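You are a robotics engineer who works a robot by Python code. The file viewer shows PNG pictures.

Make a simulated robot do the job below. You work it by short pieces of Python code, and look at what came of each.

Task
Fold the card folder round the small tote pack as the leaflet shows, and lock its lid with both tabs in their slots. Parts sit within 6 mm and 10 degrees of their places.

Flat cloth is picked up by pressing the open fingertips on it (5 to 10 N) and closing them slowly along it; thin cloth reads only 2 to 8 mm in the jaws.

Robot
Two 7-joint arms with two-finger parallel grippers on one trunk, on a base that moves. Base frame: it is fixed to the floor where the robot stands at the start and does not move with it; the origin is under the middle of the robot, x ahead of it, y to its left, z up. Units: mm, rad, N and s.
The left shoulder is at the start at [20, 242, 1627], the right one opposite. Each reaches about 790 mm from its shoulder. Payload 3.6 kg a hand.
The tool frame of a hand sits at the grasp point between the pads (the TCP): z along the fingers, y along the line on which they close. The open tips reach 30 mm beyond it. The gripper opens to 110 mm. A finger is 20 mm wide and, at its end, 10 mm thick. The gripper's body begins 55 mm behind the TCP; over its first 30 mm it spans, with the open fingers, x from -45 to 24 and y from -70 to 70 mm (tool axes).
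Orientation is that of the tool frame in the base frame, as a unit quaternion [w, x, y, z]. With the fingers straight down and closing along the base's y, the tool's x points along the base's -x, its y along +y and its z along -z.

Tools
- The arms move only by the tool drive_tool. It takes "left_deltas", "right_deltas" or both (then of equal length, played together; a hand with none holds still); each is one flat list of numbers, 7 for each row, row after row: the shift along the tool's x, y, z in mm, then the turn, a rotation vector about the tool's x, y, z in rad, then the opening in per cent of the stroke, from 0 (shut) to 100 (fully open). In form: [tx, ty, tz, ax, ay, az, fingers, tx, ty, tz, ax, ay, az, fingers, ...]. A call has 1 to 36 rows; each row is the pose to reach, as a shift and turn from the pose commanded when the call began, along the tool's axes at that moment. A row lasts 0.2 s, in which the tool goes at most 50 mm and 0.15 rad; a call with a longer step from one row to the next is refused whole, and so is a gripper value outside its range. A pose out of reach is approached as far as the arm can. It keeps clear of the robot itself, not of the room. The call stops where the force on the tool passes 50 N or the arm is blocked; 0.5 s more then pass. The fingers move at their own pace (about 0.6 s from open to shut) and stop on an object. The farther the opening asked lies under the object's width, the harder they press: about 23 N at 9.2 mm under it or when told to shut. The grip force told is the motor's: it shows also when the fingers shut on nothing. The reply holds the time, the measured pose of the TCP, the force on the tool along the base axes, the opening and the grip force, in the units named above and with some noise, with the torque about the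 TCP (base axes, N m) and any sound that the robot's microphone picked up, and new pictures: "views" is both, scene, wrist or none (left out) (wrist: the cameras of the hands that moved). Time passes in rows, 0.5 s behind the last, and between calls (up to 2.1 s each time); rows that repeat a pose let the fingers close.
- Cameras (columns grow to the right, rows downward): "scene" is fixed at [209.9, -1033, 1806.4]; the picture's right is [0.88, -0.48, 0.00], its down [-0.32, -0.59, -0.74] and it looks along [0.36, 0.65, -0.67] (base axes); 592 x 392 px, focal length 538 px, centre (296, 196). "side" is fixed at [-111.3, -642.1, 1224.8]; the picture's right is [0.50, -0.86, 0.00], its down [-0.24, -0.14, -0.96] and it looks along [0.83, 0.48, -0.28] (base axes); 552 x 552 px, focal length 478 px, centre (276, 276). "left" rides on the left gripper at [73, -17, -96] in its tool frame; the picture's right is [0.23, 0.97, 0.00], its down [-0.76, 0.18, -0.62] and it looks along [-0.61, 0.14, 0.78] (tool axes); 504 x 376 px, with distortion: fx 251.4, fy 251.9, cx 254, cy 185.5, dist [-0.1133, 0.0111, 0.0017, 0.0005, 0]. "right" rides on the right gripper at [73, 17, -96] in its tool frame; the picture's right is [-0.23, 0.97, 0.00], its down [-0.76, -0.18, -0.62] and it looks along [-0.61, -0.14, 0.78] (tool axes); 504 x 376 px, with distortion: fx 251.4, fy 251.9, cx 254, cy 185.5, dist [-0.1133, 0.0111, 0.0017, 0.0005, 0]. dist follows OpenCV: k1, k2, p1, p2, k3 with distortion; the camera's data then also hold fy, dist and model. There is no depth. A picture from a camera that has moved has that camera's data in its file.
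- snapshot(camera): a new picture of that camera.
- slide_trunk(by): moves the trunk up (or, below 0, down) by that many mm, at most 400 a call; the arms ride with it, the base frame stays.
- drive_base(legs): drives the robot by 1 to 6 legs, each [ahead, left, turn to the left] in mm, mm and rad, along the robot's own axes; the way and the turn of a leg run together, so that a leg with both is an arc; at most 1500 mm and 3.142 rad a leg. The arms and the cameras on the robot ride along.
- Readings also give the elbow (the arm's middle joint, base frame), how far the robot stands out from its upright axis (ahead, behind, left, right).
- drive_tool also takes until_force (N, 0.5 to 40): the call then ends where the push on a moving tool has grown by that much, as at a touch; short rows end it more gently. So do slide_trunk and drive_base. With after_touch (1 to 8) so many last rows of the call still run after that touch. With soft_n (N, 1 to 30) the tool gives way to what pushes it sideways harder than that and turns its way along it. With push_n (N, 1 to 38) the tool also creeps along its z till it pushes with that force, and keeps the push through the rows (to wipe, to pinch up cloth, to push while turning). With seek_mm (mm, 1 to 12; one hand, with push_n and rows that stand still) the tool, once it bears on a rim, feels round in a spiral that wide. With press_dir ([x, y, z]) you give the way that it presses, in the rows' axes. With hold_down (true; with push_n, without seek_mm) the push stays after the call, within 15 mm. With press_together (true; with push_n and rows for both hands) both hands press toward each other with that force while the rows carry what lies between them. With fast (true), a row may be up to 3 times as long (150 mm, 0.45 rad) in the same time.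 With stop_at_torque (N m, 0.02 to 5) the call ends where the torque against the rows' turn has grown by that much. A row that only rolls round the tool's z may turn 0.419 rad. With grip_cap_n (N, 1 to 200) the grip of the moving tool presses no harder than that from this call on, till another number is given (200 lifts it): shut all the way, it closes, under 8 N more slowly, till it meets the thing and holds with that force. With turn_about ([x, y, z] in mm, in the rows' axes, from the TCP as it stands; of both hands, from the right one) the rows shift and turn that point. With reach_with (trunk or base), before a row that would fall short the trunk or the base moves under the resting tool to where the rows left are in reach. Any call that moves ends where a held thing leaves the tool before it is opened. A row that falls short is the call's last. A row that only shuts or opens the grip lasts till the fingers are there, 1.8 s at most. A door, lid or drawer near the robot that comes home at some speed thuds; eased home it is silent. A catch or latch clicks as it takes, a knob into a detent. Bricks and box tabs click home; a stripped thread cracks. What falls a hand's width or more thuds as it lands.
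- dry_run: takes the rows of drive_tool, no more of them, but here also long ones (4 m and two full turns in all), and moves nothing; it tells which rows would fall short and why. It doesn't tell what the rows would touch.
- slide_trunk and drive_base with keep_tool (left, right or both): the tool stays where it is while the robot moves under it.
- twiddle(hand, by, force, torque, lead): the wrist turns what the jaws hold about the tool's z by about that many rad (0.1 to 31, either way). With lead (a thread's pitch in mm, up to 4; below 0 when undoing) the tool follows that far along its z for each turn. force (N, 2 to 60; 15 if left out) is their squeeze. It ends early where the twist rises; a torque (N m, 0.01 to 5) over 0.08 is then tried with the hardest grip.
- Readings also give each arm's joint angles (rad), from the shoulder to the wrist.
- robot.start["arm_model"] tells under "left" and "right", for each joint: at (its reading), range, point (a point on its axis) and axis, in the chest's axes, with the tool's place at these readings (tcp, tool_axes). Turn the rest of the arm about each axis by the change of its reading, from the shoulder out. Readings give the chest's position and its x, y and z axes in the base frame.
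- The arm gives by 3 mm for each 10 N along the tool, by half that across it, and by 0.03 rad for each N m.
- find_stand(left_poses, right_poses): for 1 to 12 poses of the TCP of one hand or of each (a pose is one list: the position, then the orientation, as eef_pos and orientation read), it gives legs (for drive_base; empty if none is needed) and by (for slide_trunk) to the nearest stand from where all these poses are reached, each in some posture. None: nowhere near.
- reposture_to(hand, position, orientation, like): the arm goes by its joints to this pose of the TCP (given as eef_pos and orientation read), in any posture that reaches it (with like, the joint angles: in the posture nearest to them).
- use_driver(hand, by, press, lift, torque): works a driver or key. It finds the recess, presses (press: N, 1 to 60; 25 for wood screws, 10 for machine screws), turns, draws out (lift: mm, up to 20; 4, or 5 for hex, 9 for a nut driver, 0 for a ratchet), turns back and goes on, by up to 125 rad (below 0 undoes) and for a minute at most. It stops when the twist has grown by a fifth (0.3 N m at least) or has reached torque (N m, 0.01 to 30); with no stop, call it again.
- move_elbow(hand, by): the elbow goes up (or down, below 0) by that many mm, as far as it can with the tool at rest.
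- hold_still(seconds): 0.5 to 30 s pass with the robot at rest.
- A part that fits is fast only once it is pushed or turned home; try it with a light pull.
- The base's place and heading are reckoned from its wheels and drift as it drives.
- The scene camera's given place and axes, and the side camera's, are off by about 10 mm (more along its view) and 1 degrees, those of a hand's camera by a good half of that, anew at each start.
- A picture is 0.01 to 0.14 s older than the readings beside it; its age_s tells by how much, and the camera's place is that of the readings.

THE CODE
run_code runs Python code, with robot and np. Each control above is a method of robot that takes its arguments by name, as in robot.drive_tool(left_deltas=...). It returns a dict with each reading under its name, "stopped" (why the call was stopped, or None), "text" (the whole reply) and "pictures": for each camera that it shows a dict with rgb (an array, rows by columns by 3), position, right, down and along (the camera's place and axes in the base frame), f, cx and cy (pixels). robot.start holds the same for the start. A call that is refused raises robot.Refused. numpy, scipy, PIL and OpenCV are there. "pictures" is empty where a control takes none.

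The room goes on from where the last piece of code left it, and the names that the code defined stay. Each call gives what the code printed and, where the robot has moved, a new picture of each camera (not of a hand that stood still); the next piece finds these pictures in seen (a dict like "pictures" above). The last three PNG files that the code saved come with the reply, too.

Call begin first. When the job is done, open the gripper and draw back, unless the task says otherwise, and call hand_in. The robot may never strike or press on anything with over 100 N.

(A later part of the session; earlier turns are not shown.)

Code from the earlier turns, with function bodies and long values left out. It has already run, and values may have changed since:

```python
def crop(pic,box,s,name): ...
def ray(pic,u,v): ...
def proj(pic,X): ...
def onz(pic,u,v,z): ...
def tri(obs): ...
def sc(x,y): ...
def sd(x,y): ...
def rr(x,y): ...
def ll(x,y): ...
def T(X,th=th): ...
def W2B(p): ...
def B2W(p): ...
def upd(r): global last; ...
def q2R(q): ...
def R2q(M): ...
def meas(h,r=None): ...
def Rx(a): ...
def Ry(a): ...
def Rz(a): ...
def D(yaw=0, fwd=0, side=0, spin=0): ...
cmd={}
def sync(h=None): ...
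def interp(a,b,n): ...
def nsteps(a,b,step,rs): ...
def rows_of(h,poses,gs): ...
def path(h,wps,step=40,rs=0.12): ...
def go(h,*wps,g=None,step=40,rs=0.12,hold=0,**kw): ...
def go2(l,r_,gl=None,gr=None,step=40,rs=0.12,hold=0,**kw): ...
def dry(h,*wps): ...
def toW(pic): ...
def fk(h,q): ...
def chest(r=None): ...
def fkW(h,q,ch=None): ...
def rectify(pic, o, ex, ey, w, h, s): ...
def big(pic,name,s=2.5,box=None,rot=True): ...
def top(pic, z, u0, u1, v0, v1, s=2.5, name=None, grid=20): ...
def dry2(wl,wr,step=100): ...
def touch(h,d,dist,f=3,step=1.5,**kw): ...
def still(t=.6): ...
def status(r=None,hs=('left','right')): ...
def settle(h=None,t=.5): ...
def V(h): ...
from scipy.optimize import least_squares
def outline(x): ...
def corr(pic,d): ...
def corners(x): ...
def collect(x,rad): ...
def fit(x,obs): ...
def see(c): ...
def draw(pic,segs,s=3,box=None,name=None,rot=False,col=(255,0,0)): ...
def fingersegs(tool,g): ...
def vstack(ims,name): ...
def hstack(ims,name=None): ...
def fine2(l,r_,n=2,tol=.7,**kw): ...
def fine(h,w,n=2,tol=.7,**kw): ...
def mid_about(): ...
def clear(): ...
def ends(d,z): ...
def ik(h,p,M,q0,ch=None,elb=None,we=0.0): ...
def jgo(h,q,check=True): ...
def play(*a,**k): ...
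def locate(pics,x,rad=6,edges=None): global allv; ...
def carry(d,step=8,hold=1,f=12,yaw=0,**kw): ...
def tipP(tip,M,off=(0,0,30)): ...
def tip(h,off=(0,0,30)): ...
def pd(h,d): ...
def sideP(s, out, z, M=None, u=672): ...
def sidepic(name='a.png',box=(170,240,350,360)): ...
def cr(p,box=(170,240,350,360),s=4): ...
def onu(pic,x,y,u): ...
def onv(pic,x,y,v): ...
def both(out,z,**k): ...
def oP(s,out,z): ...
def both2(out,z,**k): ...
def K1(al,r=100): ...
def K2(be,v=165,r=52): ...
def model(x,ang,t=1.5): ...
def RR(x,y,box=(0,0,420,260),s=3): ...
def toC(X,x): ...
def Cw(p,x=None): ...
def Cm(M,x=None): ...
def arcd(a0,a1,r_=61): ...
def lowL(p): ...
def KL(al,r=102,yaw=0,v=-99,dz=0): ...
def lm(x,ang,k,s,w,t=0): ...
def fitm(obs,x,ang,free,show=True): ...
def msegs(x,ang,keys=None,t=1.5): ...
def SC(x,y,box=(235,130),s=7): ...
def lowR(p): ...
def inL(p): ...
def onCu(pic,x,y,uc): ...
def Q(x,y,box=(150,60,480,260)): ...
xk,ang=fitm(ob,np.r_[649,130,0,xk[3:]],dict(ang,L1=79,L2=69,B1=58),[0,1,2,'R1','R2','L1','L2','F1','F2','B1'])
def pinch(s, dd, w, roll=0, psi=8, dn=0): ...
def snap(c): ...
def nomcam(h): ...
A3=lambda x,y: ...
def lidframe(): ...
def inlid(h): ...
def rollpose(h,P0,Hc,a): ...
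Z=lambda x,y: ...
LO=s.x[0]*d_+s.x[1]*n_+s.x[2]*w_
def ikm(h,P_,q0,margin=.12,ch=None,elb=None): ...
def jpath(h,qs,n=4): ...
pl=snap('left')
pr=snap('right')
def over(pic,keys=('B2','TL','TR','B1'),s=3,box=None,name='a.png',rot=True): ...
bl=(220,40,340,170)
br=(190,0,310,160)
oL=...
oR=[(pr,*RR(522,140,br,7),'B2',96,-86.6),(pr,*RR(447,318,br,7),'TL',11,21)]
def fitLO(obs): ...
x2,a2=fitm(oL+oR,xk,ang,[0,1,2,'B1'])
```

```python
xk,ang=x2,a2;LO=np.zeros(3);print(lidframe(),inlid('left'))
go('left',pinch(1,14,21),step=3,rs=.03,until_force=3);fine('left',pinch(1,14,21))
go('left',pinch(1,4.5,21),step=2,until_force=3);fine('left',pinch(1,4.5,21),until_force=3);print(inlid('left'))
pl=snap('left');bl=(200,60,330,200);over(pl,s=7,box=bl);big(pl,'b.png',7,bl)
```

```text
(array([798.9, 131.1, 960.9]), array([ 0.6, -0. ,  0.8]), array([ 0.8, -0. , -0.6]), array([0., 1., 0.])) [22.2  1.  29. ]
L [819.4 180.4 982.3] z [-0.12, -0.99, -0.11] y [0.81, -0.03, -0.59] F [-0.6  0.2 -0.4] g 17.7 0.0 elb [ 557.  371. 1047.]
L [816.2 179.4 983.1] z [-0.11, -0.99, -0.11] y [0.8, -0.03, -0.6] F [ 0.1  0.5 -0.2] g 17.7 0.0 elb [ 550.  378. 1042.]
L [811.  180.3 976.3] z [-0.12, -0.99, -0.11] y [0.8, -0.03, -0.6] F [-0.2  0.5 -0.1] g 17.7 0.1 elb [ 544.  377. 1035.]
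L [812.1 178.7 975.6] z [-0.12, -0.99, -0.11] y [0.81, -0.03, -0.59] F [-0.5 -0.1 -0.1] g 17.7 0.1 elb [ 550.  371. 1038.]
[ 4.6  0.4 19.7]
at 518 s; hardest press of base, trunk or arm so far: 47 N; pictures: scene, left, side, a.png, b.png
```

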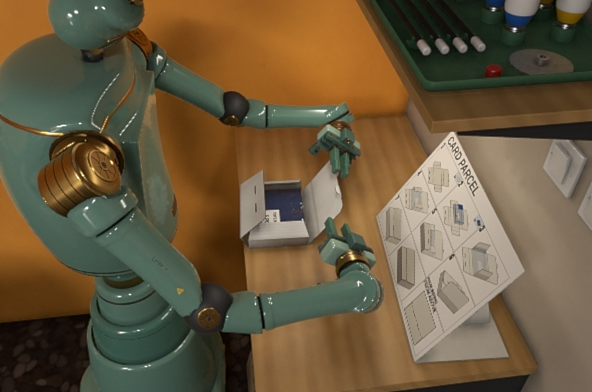

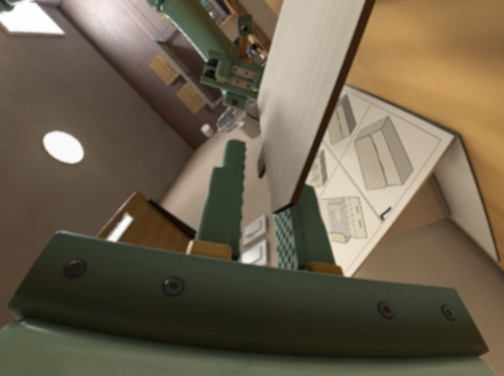

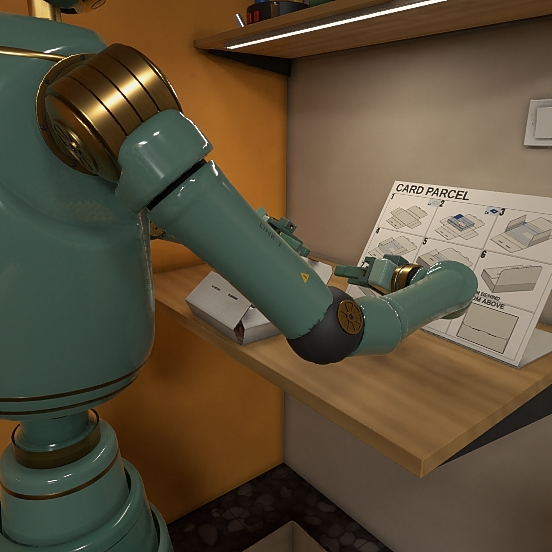

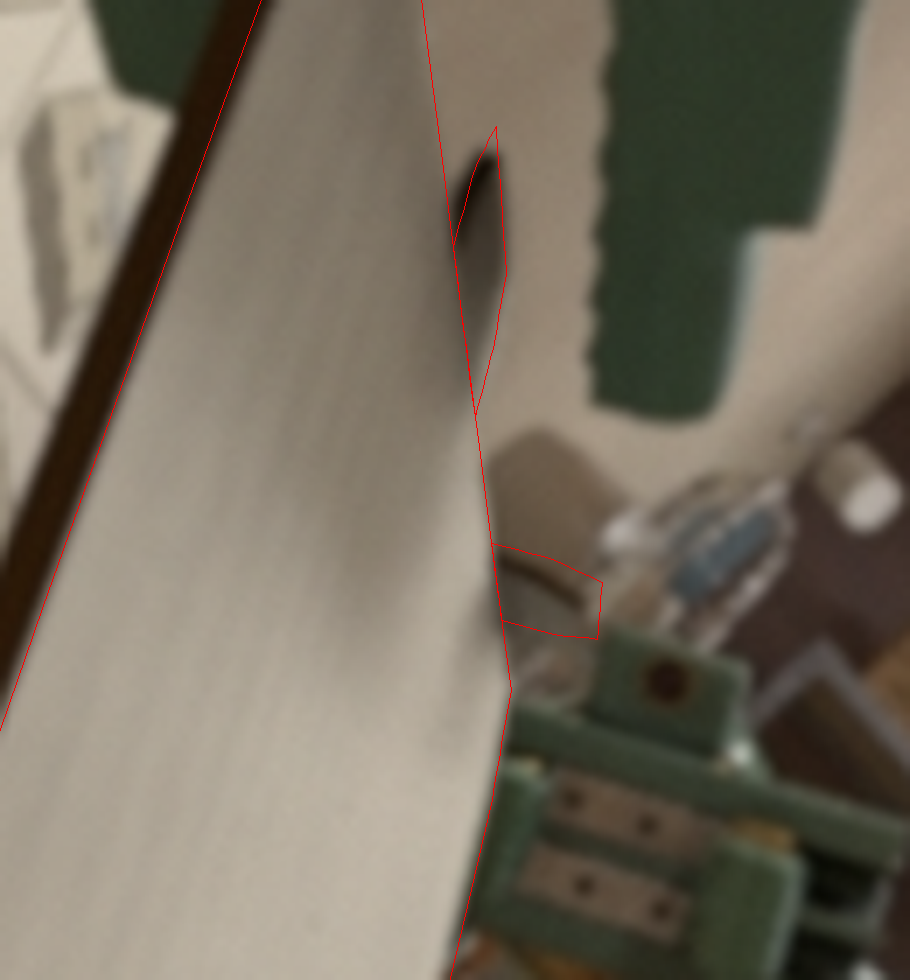

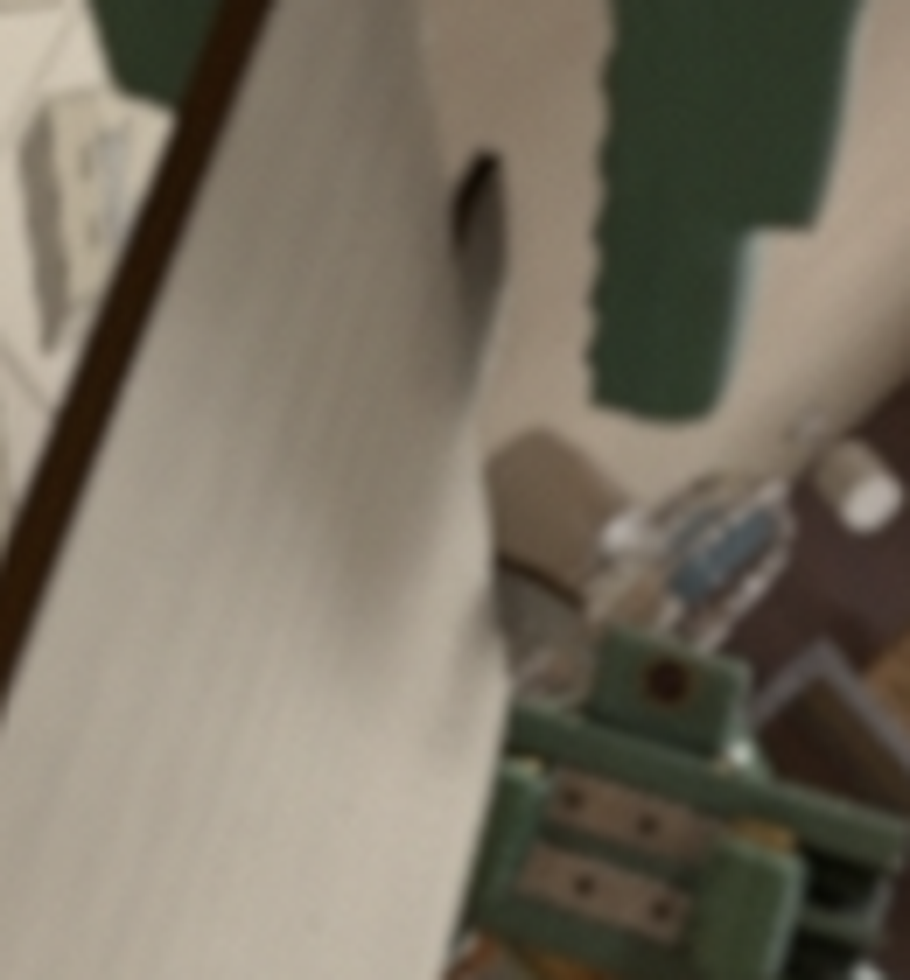

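```python
H,d_,n_,w_=lidframe()
play(L=[cmd['left']]*8,gl=0,grip_cap_n=8)
P0_=cmd['left'];Hc=tip('left',(10,0,30))-d_*(inlid('left')[0]+0.3)
play(L=[rollpose('left',P0_,Hc,a) for a in np.arange(4,57,4)],until_force=10);clear()
pl=snap('left');pr=snap('right');big(pl,'a.png',2.5);big(pr,'b.png',7,br)
```

```text
L [812.5 178.6 975.2] z [-0.12, -0.99, -0.11] y [0.8, -0.03, -0.59] F [-0.4 -0.4  0.6] g 1.8 6.8 elb [ 550.  371. 1038.]
L [793.  179.7 974.9] z [0.0, -0.99, -0.13] y [0.94, -0.04, 0.33] F [ 0.7 -0.4  0.7] g 1.8 6.9 elb [505. 356. 992.]
left elbow rel [ 212.  270. -250.] dist 343 | right elbow rel [ 202. -343. -236.] dist 398 | base [254.  91.] wall gap 141
at 523 s; hardest press of base, trunk or arm so far: 47 N; pictures: scene, left, side, a.png, b.png
```

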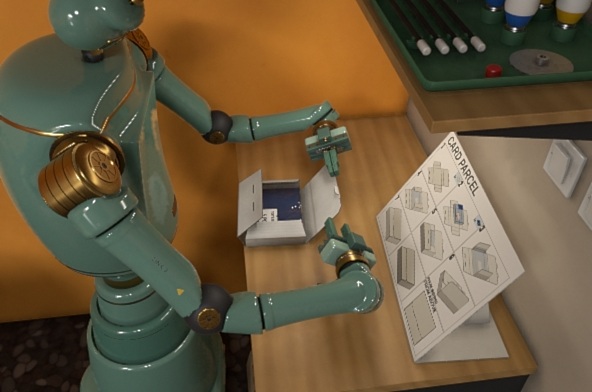

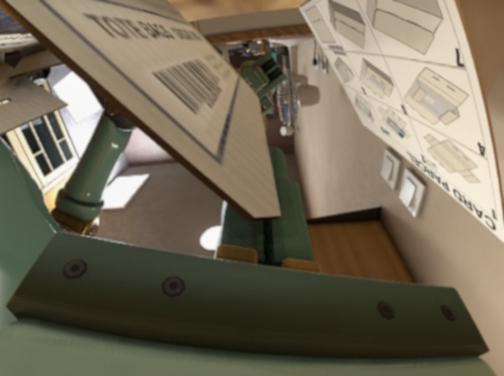

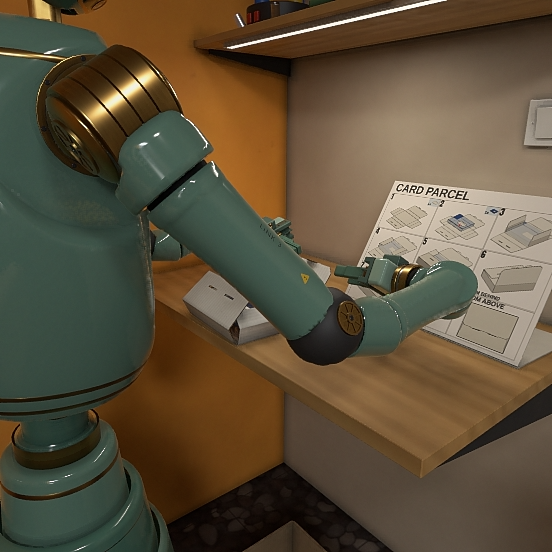

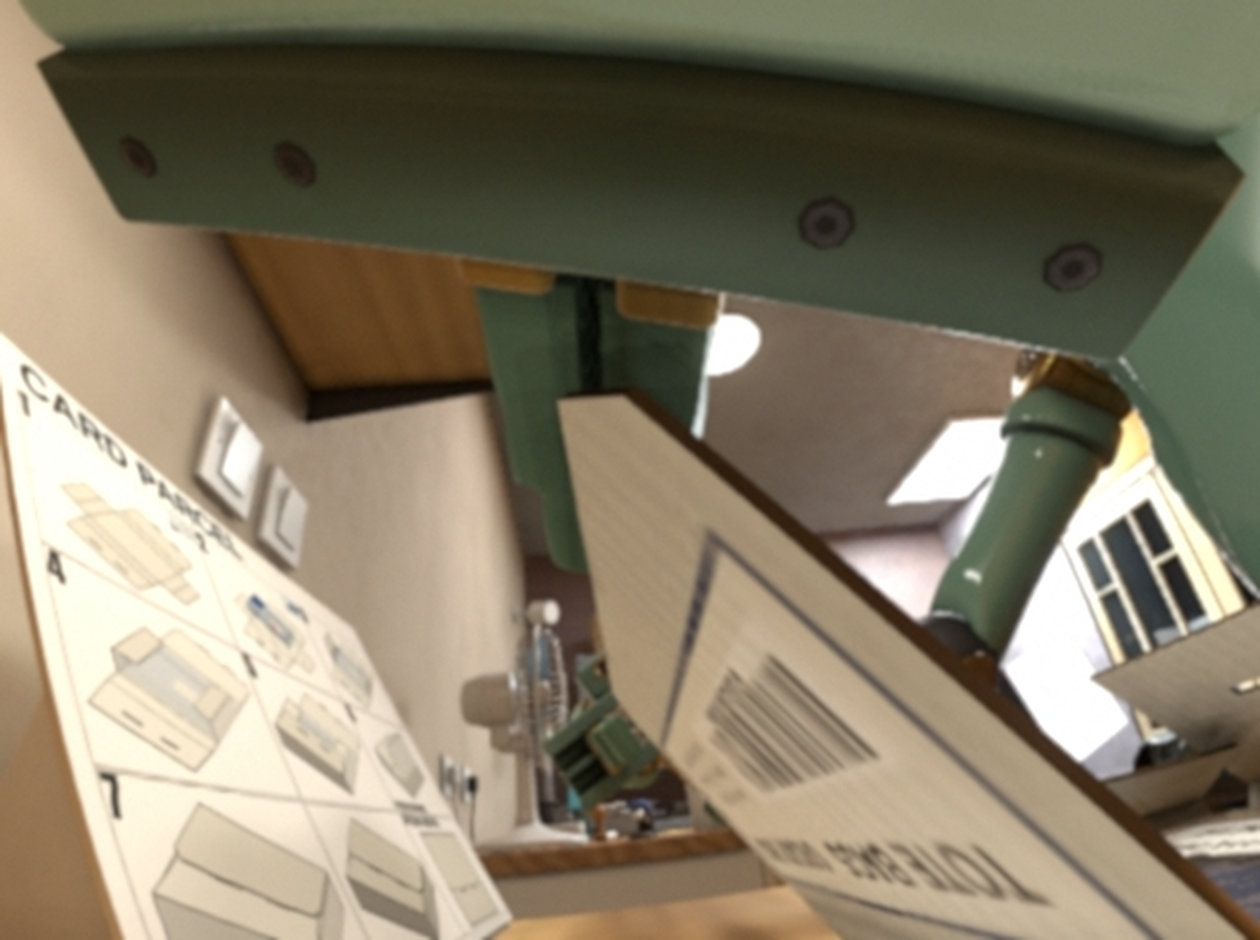

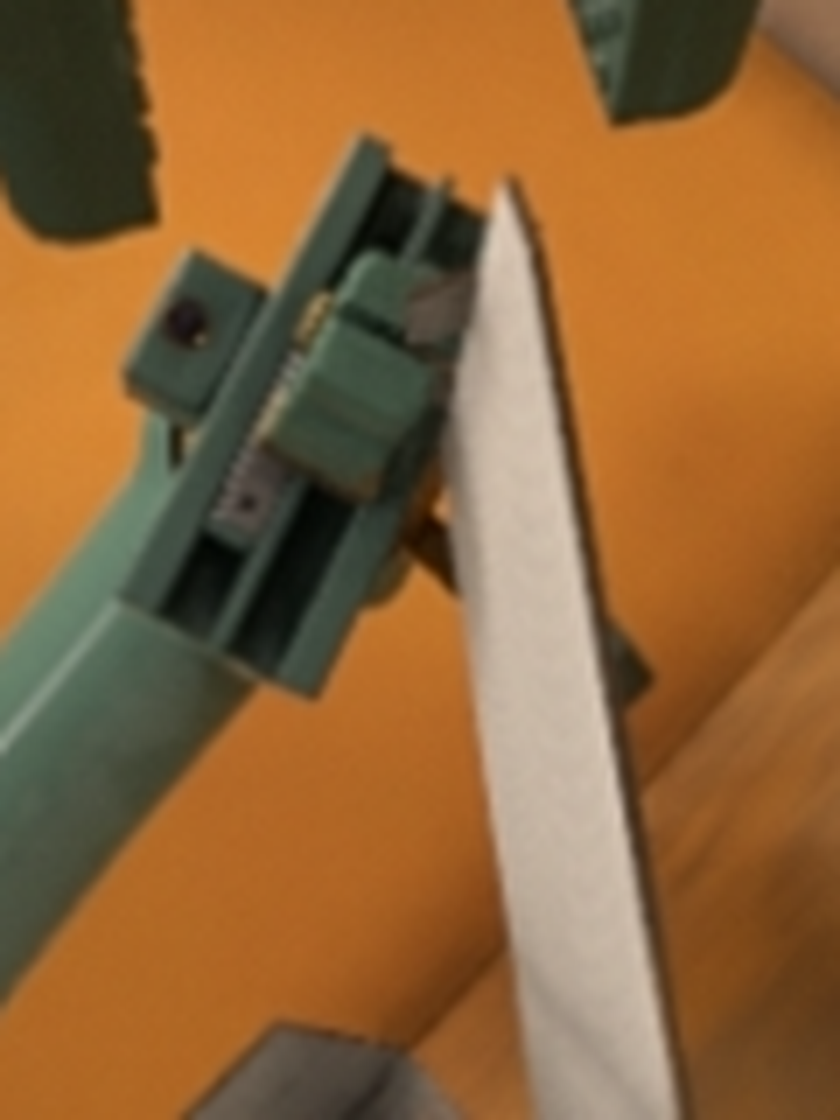

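```python
play(L=[rollpose('left',P0_,Hc,a) for a in np.arange(60,115,3)],until_force=10);clear()
upd(robot.hold_still(seconds=1.5))
pl=snap('left');pr=snap('right');big(pl,'a.png',2.5);big(pr,'b.png',7,br)
```

```text
L [781.3 180.6 964.6] z [0.09, -1.0, -0.03] y [0.21, -0.01, 0.98] F [0.3 0.1 2.9] g 1.9 6.6 elb [478. 322. 977.]
left elbow rel [ 185.  235. -266.] dist 299 | right elbow rel [ 201. -342. -235.] dist 396 | base [254.  91.] wall gap 138
at 529 s; hardest press of base, trunk or arm so far: 47 N; pictures: scene, left, side, a.png, b.png
```

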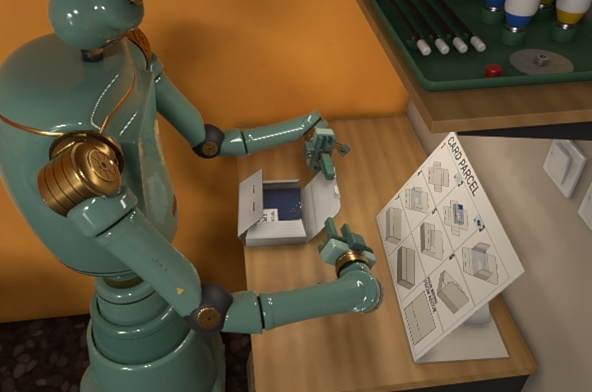

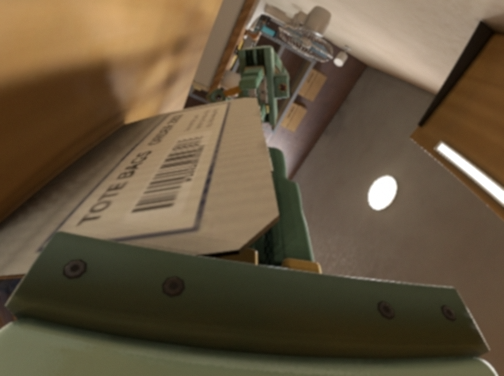

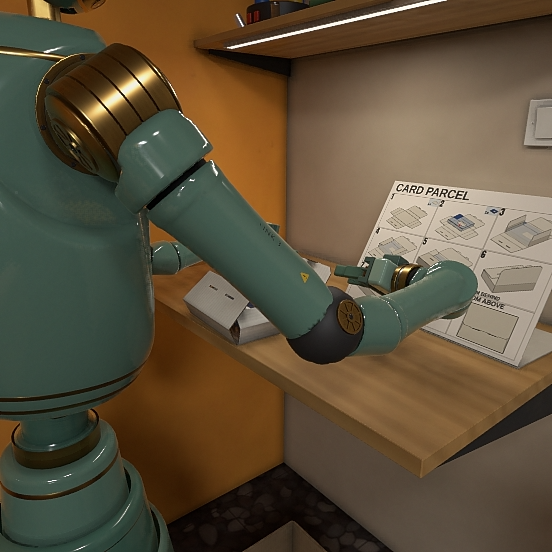

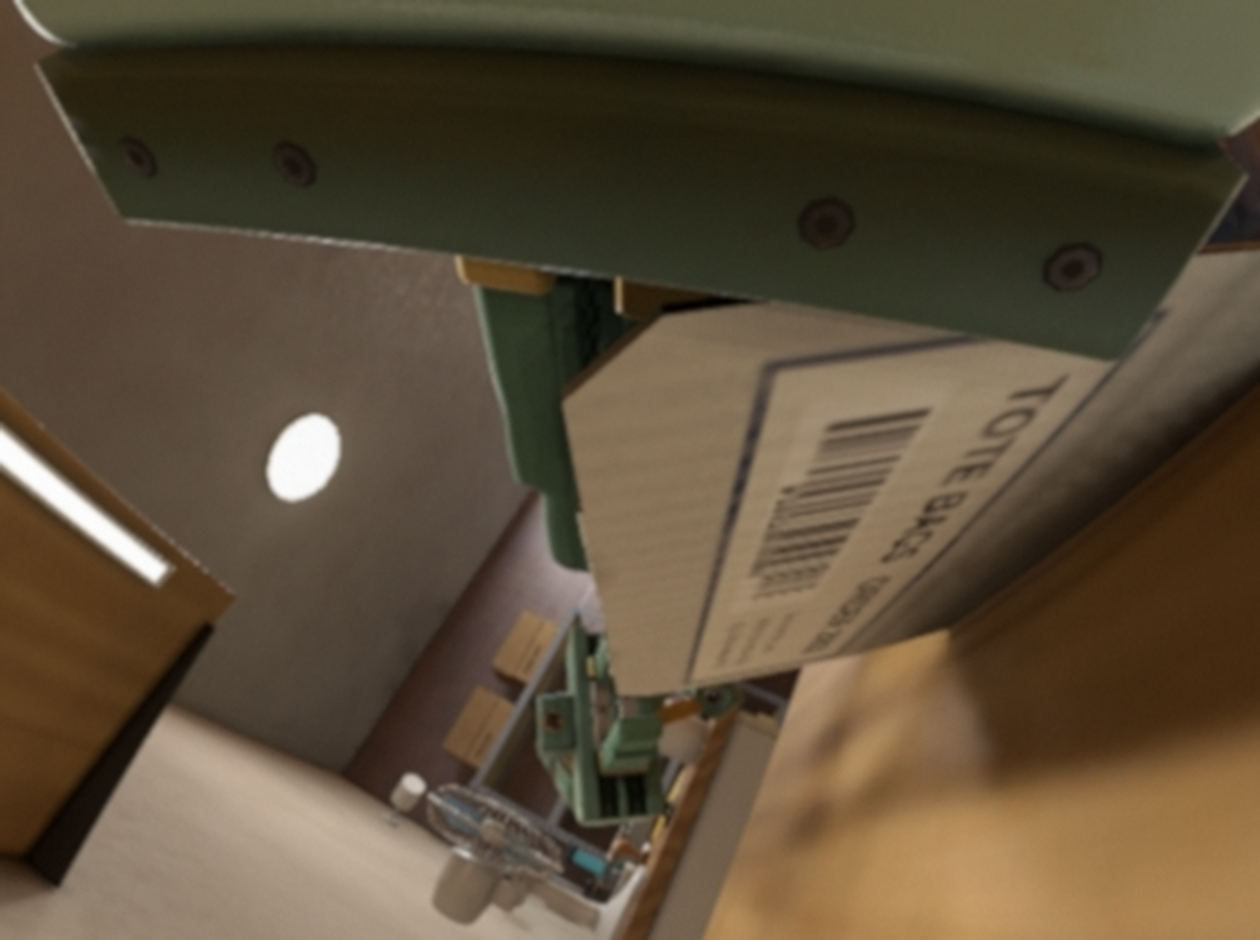

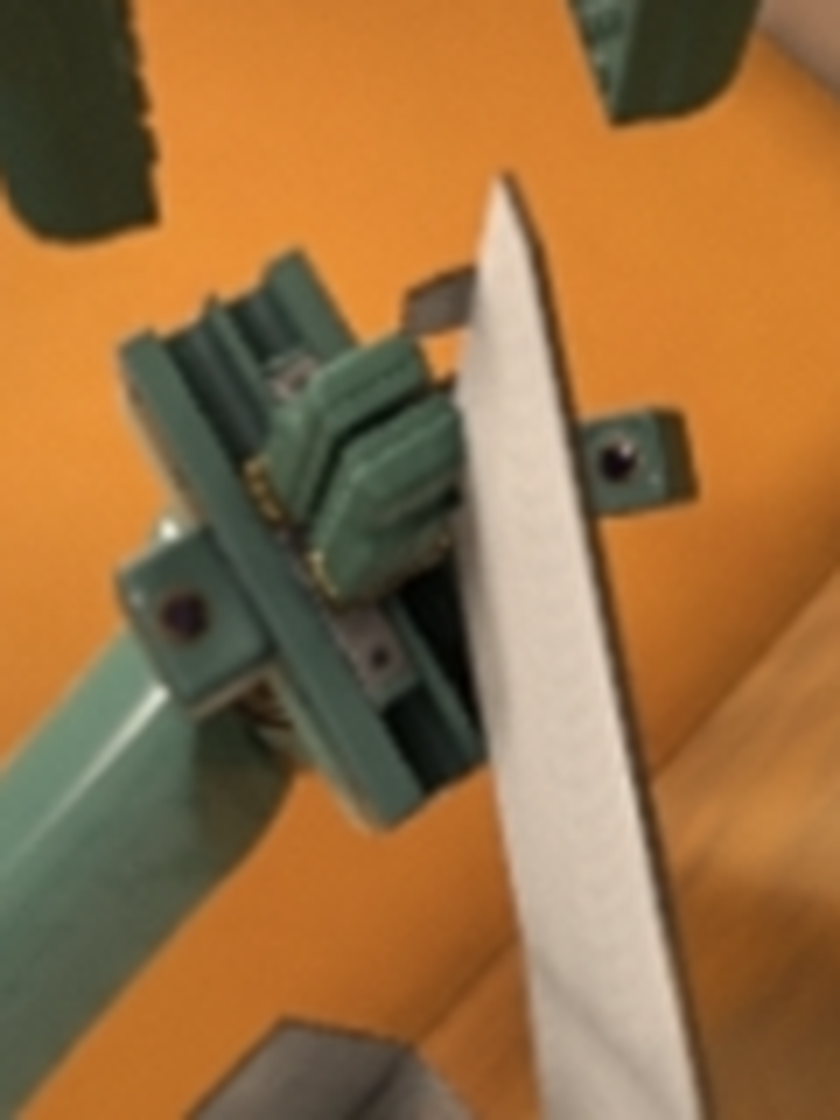

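```python
play(L=[cmd['left']]*4,gl=6)
p,M=cmd['left'];go('left',(p-M[:,0]*16,M),step=2)
p,M=cmd['left'];go('left',(p+np.array([0,55,0]),M),step=10);clear()
pl=snap('left');pr=snap('right');big(pl,'a.png',2.5);big(pr,'b.png',7,br)
```

```text
L [780.5 179.5 961.8] z [0.09, -1.0, -0.03] y [0.21, -0.01, 0.98] F [ 1.3 -1.   0.1] g 7.5 0.8 elb [478. 322. 977.]
L [765.  177.5 967.2] z [0.09, -1.0, -0.03] y [0.21, -0.01, 0.98] F [ 1.6 -0.2  0.3] g 7.7 0.4 elb [464. 319. 965.]
L [766.9 232.5 967.8] z [0.09, -1.0, -0.03] y [0.21, -0.01, 0.98] F [ 0.6 -0.5 -0.1] g 7.3 0.1 elb [466. 358. 967.]
left elbow rel [ 174.  270. -275.] dist 321 | right elbow rel [ 203. -346. -233.] dist 401 | base [254.  91.] wall gap 85
at 533 s; hardest press of base, trunk or arm so far: 47 N; pictures: scene, left, side, a.png, b.png
```

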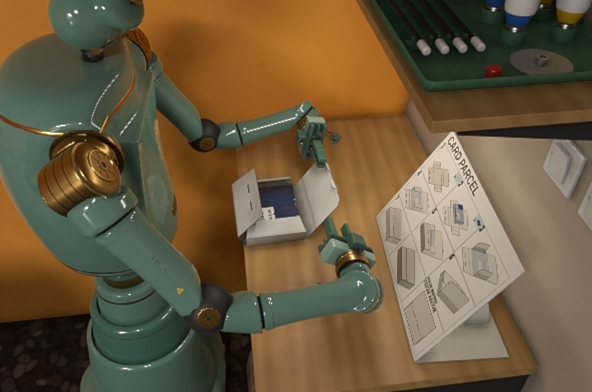

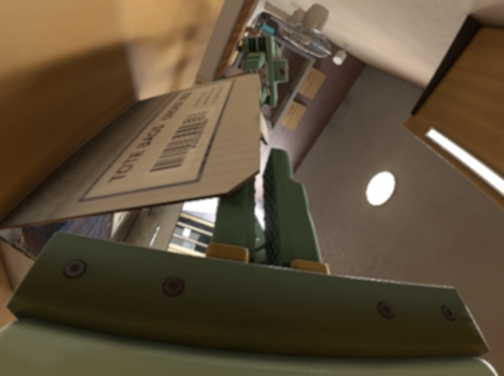

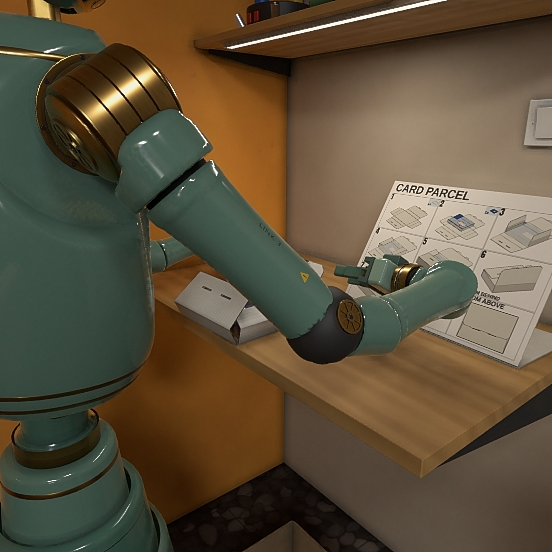

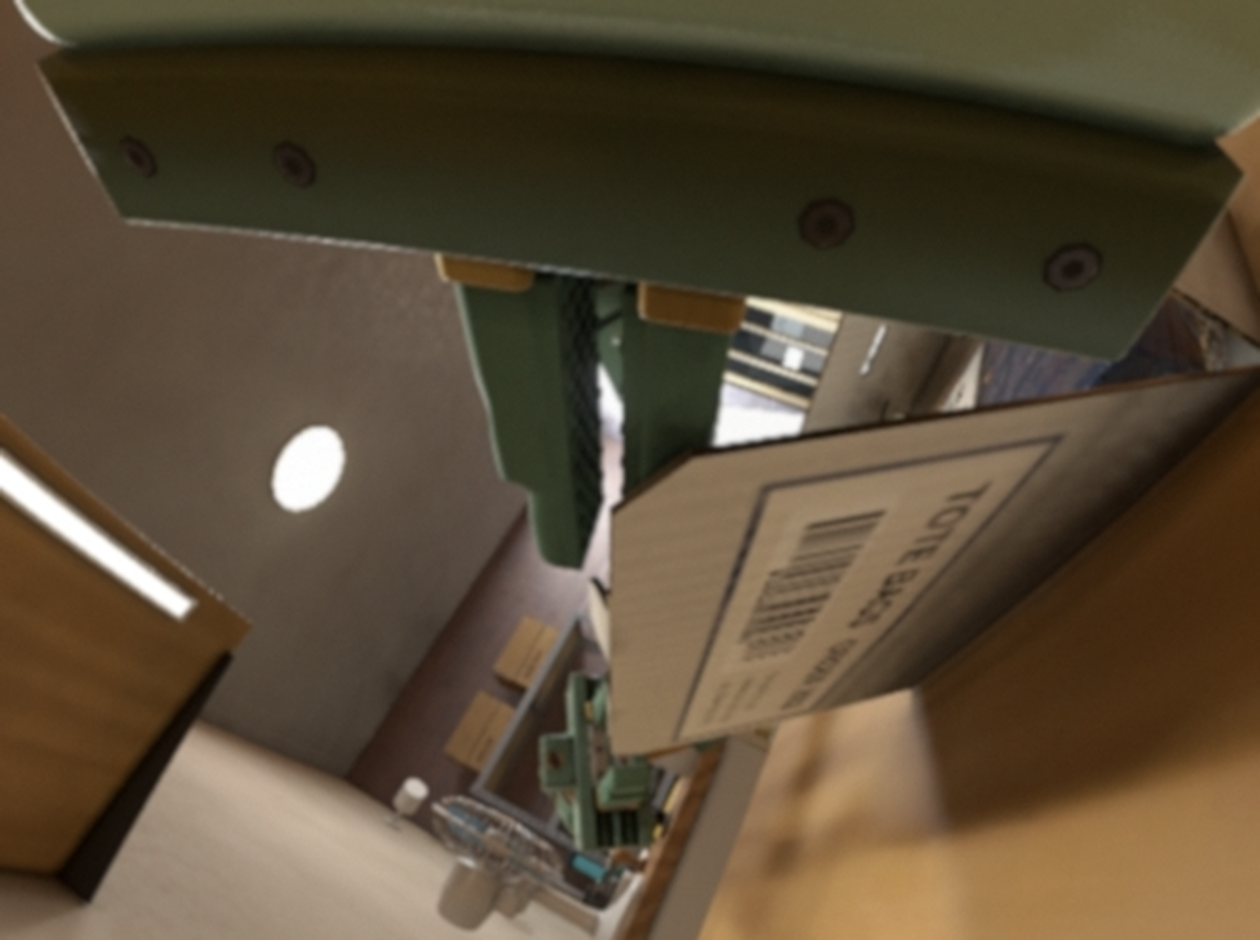

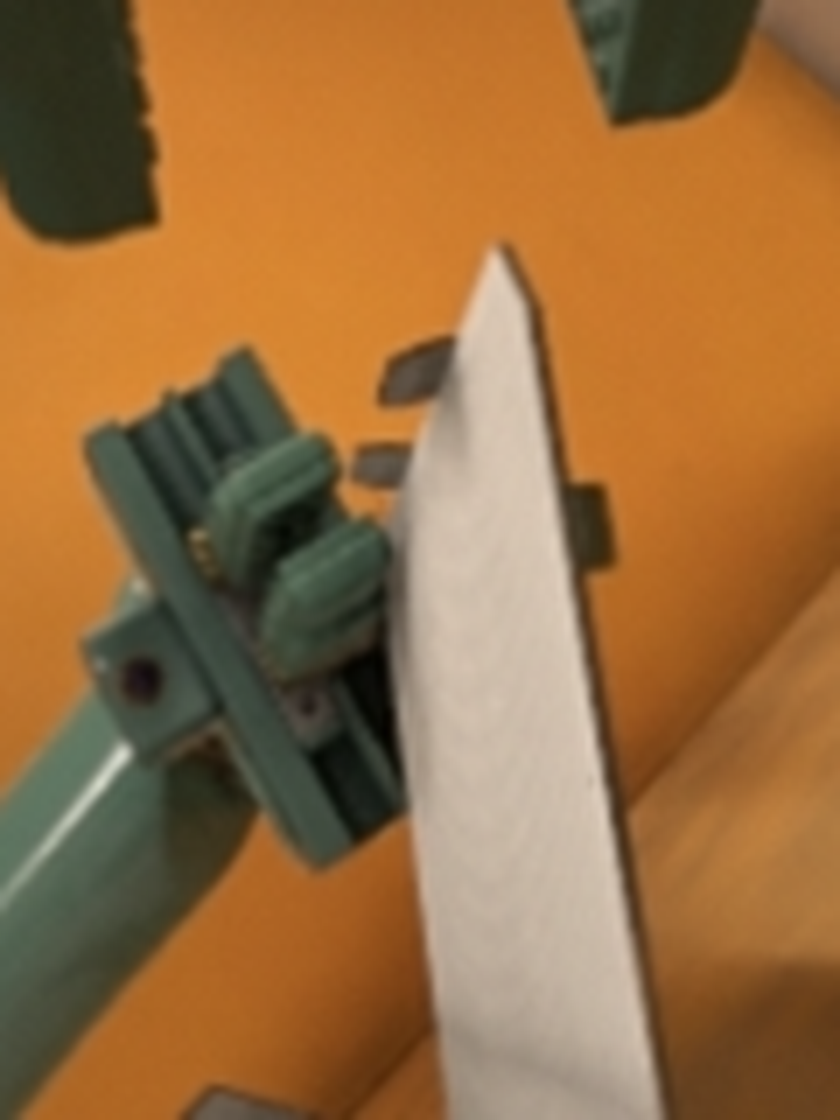

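```python
F=(0,0,504,376)
oL=[(pl,*RR(613,510,F,2.5),'B2',96,86.6),(pl,*RR(692,453,F,2.5),'B2',83.6,99),(pl,*RR(612,752,F,2.5),'B2',96,-86.6),(pl,*RR(918,688,F,2.5),'B1',0,-99,1),(pl,*RR(591,580,F,2.5),'TL',10.5,45)]
oR=[(pr,*RR(503,245,br,7),'B2',96,-86.6),(pr,*RR(535,310,br,7),'B2',83.6,-99),(pr,*RR(388,365,br,7),'TR',10.5,-45),(pr,*RR(379,402,br,7),'TR',10.5,-21),(pr,*RR(358,452,br,7),'TL',10.5,21),(pr,*RR(352,480,br,7),'TL',10.5,45)]
ang['TL']=70
xk,ang=fitm(oL+oR,xk,ang,[0,1,2,'B1','TL','TR'])
sc=snap('scene');draw(sc,msegs(xk,ang),5,(210,140,370,270),'a.png');over(pr,s=7,box=br,name='b.png');sidepic('c.png')
```

```text
[633.1 151.8   3.2] {'R1': 82.3, 'R2': 76.1, 'L1': 81.4, 'L2': 68.1, 'F1': 67.6, 'F2': 69.8, 'B1': 52.1, 'B2': 0.0, 'T': 0.0, 'TR': 103.0, 'TL': 79.0} res [ 1. -2. -2.  1. -0. -0.  0.  1. -1.  1.  1.  1.  1.  1. -1.  1. -0. -0. -0.  1. -0.  1.]
at 533 s; hardest press of base, trunk or arm so far: 47 N; pictures: a.png, b.png, c.png
```

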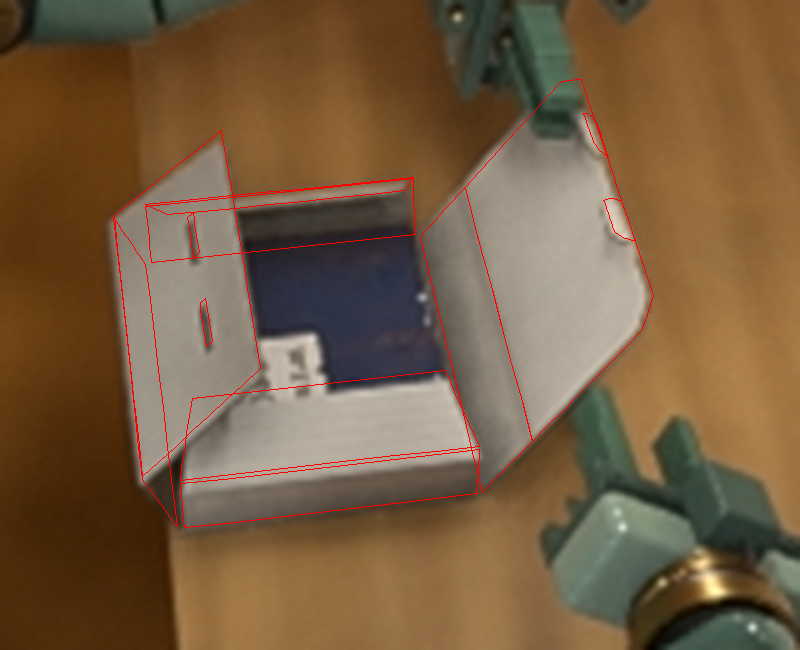

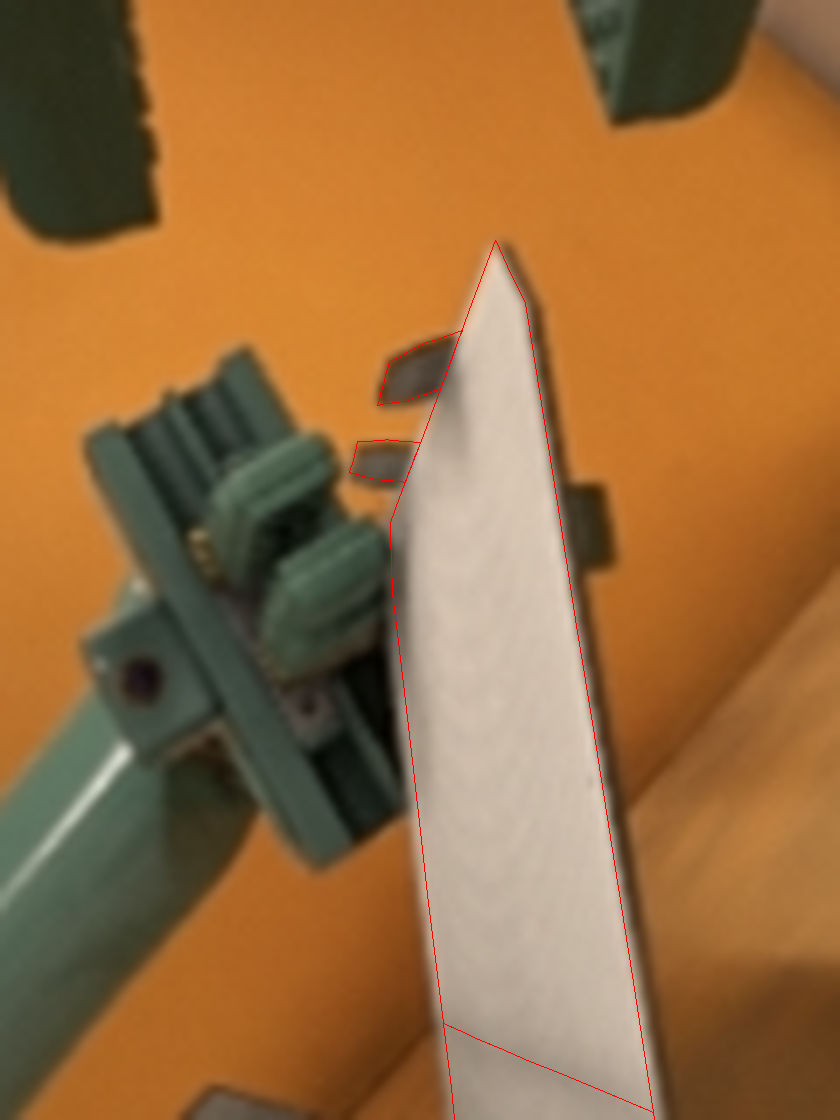

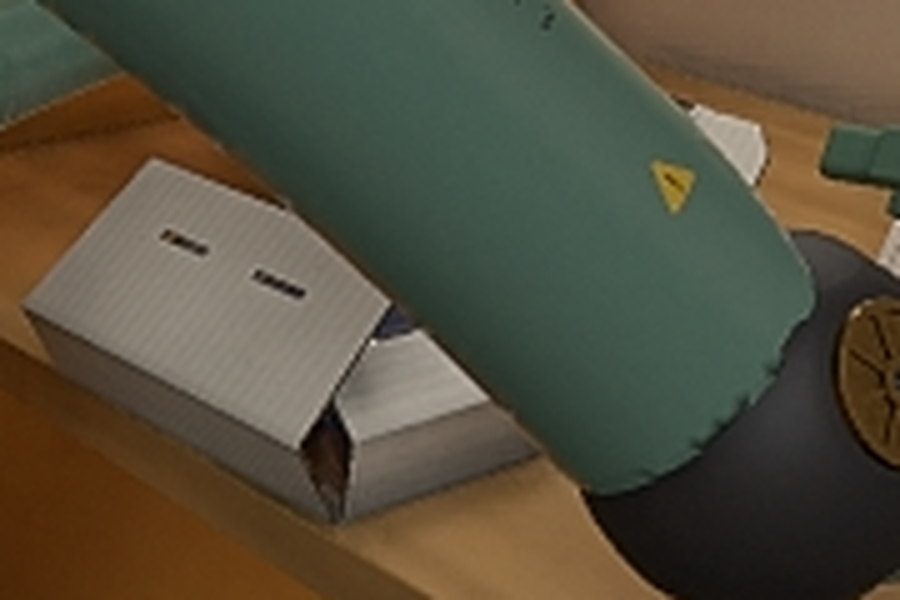

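```python
H,d_,n_,w_=lidframe();print(inlid('left'))
p,M=cmd['left'];go('left',(p-M[:,0]*8,M),g=12,step=2)
go('left',pinch(1,24,50,roll=82),step=5,rs=.05)
go('left',pinch(1,20,25,roll=82),step=5,rs=.05);fine('left',pinch(1,20,25,roll=82));clear()
pl=snap('left');pr=snap('right');over(pl,s=2.5);over(pr,s=7,box=br,name='b.png')
```

```text
[ -0.6 -10.6  43.7]
L [757.9 230.8 967.8] z [0.09, -1.0, -0.03] y [0.22, -0.01, 0.98] F [-0.1 -0.8  0.1] g 13.4 0.1 elb [458. 358. 966.]
L [759.  235.4 984.8] z [0.15, -0.98, -0.1] y [0.72, 0.04, 0.7] F [ 0.4 -0.  -0.1] g 13.4 0.1 elb [447. 381. 963.]
L [764.4 211.4 981.6] z [0.15, -0.98, -0.09] y [0.71, 0.04, 0.7] F [ 0.1  0.1 -0.1] g 13.4 0.1 elb [448. 363. 961.]
L [762.1 211.2 983.8] z [0.16, -0.98, -0.1] y [0.72, 0.05, 0.7] F [-0.1 -0.   0.3] g 13.4 0.1 elb [449. 361. 962.]
left elbow rel [ 156.  274. -280.] dist 315 | right elbow rel [ 203. -346. -233.] dist 401 | base [254.  91.] wall gap 112
at 541 s; hardest press of base, trunk or arm so far: 47 N; pictures: scene, left, side, a.png, b.png
```

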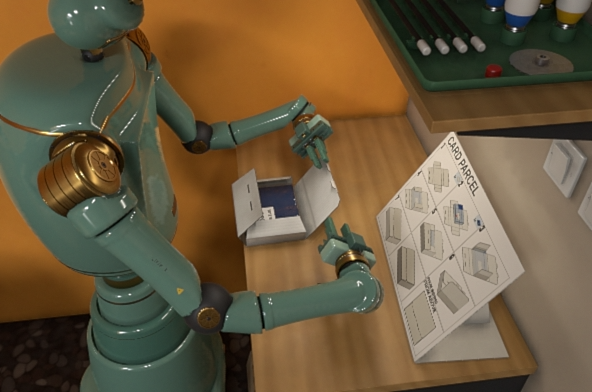

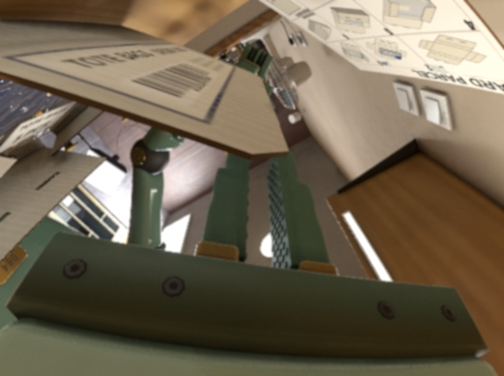

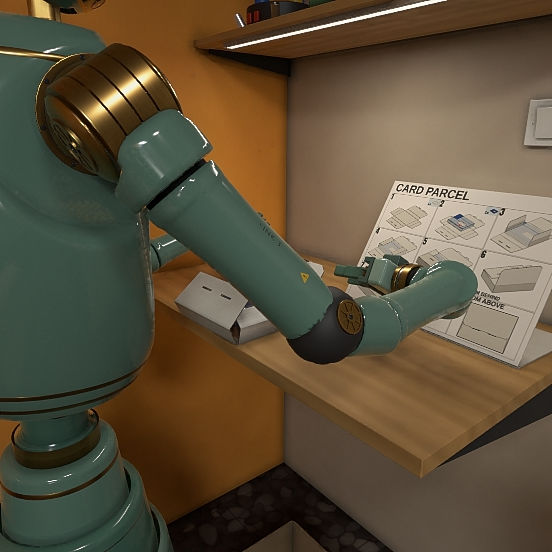

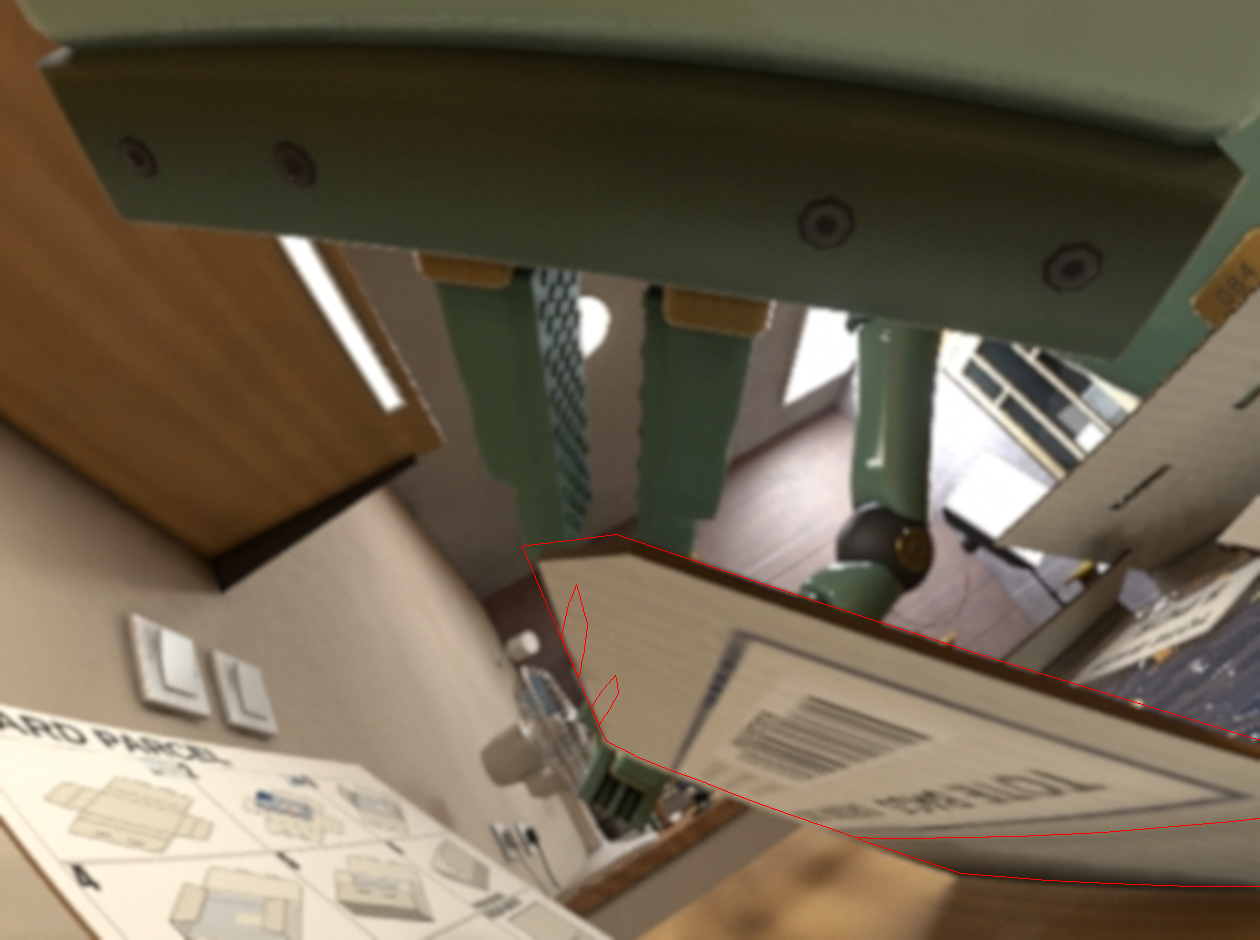

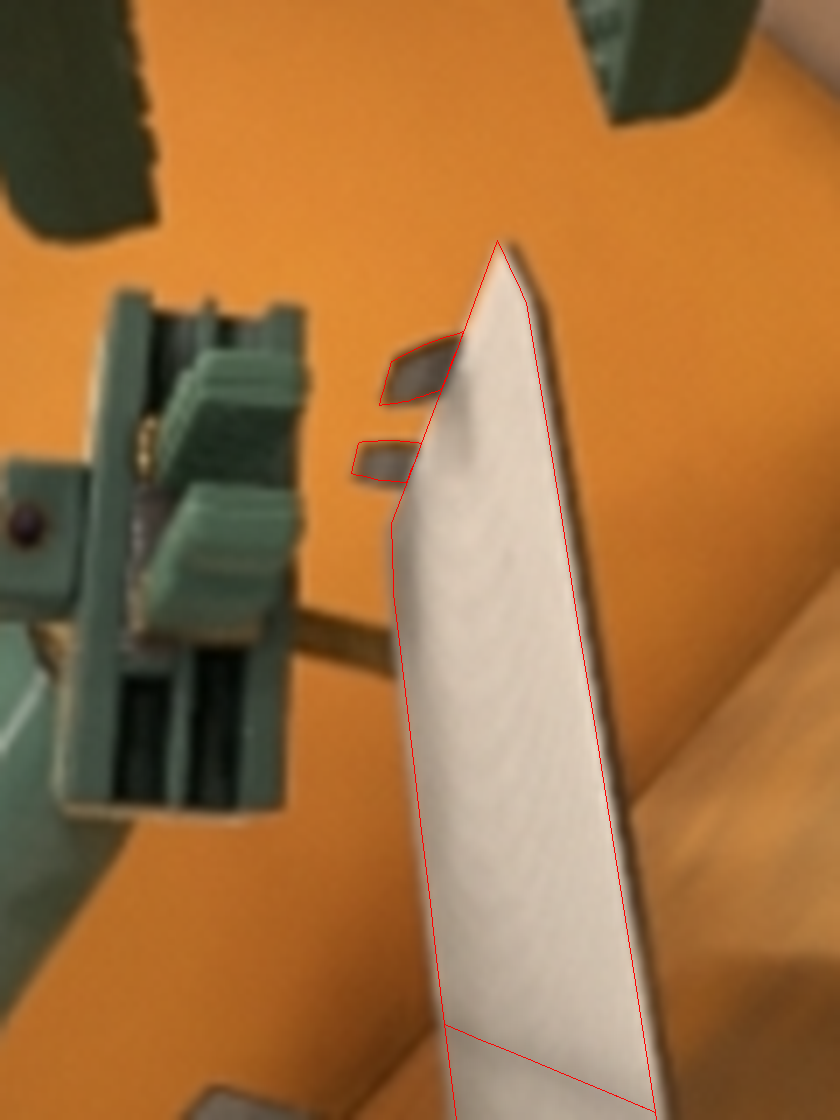

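```python
oL=[(pl,*RR(537,555,F,2.5),'B2',96,86.6),(pl,*RR(622,546,F,2.5),'B2',83.6,99),(pl,*RR(609,744,F,2.5),'B2',96,-86.6)]
oR=[(pr,*RR(506,243,br,7),'B2',96,-86.6),(pr,*RR(541,310,br,7),'B2',83.6,-99),(pr,*RR(388,365,br,7),'TR',10.5,-45),(pr,*RR(382,404,br,7),'TR',10.5,-21),(pr,*RR(360,452,br,7),'TL',10.5,21),(pr,*RR(354,480,br,7),'TL',10.5,45)]
LO=fitLO(oL+oR);H,d_,n_,w_=lidframe()
go('left',pinch(1,5,24,roll=82),step=2,until_force=3);fine('left',pinch(1,5,24,roll=82),until_force=3);print(inlid('left'))
pr=snap('right');over(pr,s=7,box=br,name='b.png')
```

```text
LO [-0.5 -2.1 -0.8] change d,n,w [-1. -0. -2.] res [ 1.8 -0.3 -1.9 -0.1 -0.   0.5  0.8  0.1  1.5  0.5 -1.2  0.2 -0.3 -0.5 -0.4  1.  -0.2  0.6]
L [772.2 209.  974. ] z [0.16, -0.98, -0.09] y [0.71, 0.05, 0.7] F [0.2 1.1 0. ] g 13.4 0.0 elb [458. 359. 965.]
L [772.4 208.8 971.5] z [0.14, -0.99, -0.1] y [0.72, 0.04, 0.7] F [0.  0.8 0. ] g 13.4 0.1 elb [457. 358. 965.]
[-0.5 -6.3 22.8]
at 545 s; hardest press of base, trunk or arm so far: 47 N; pictures: scene, left, side, b.png
```

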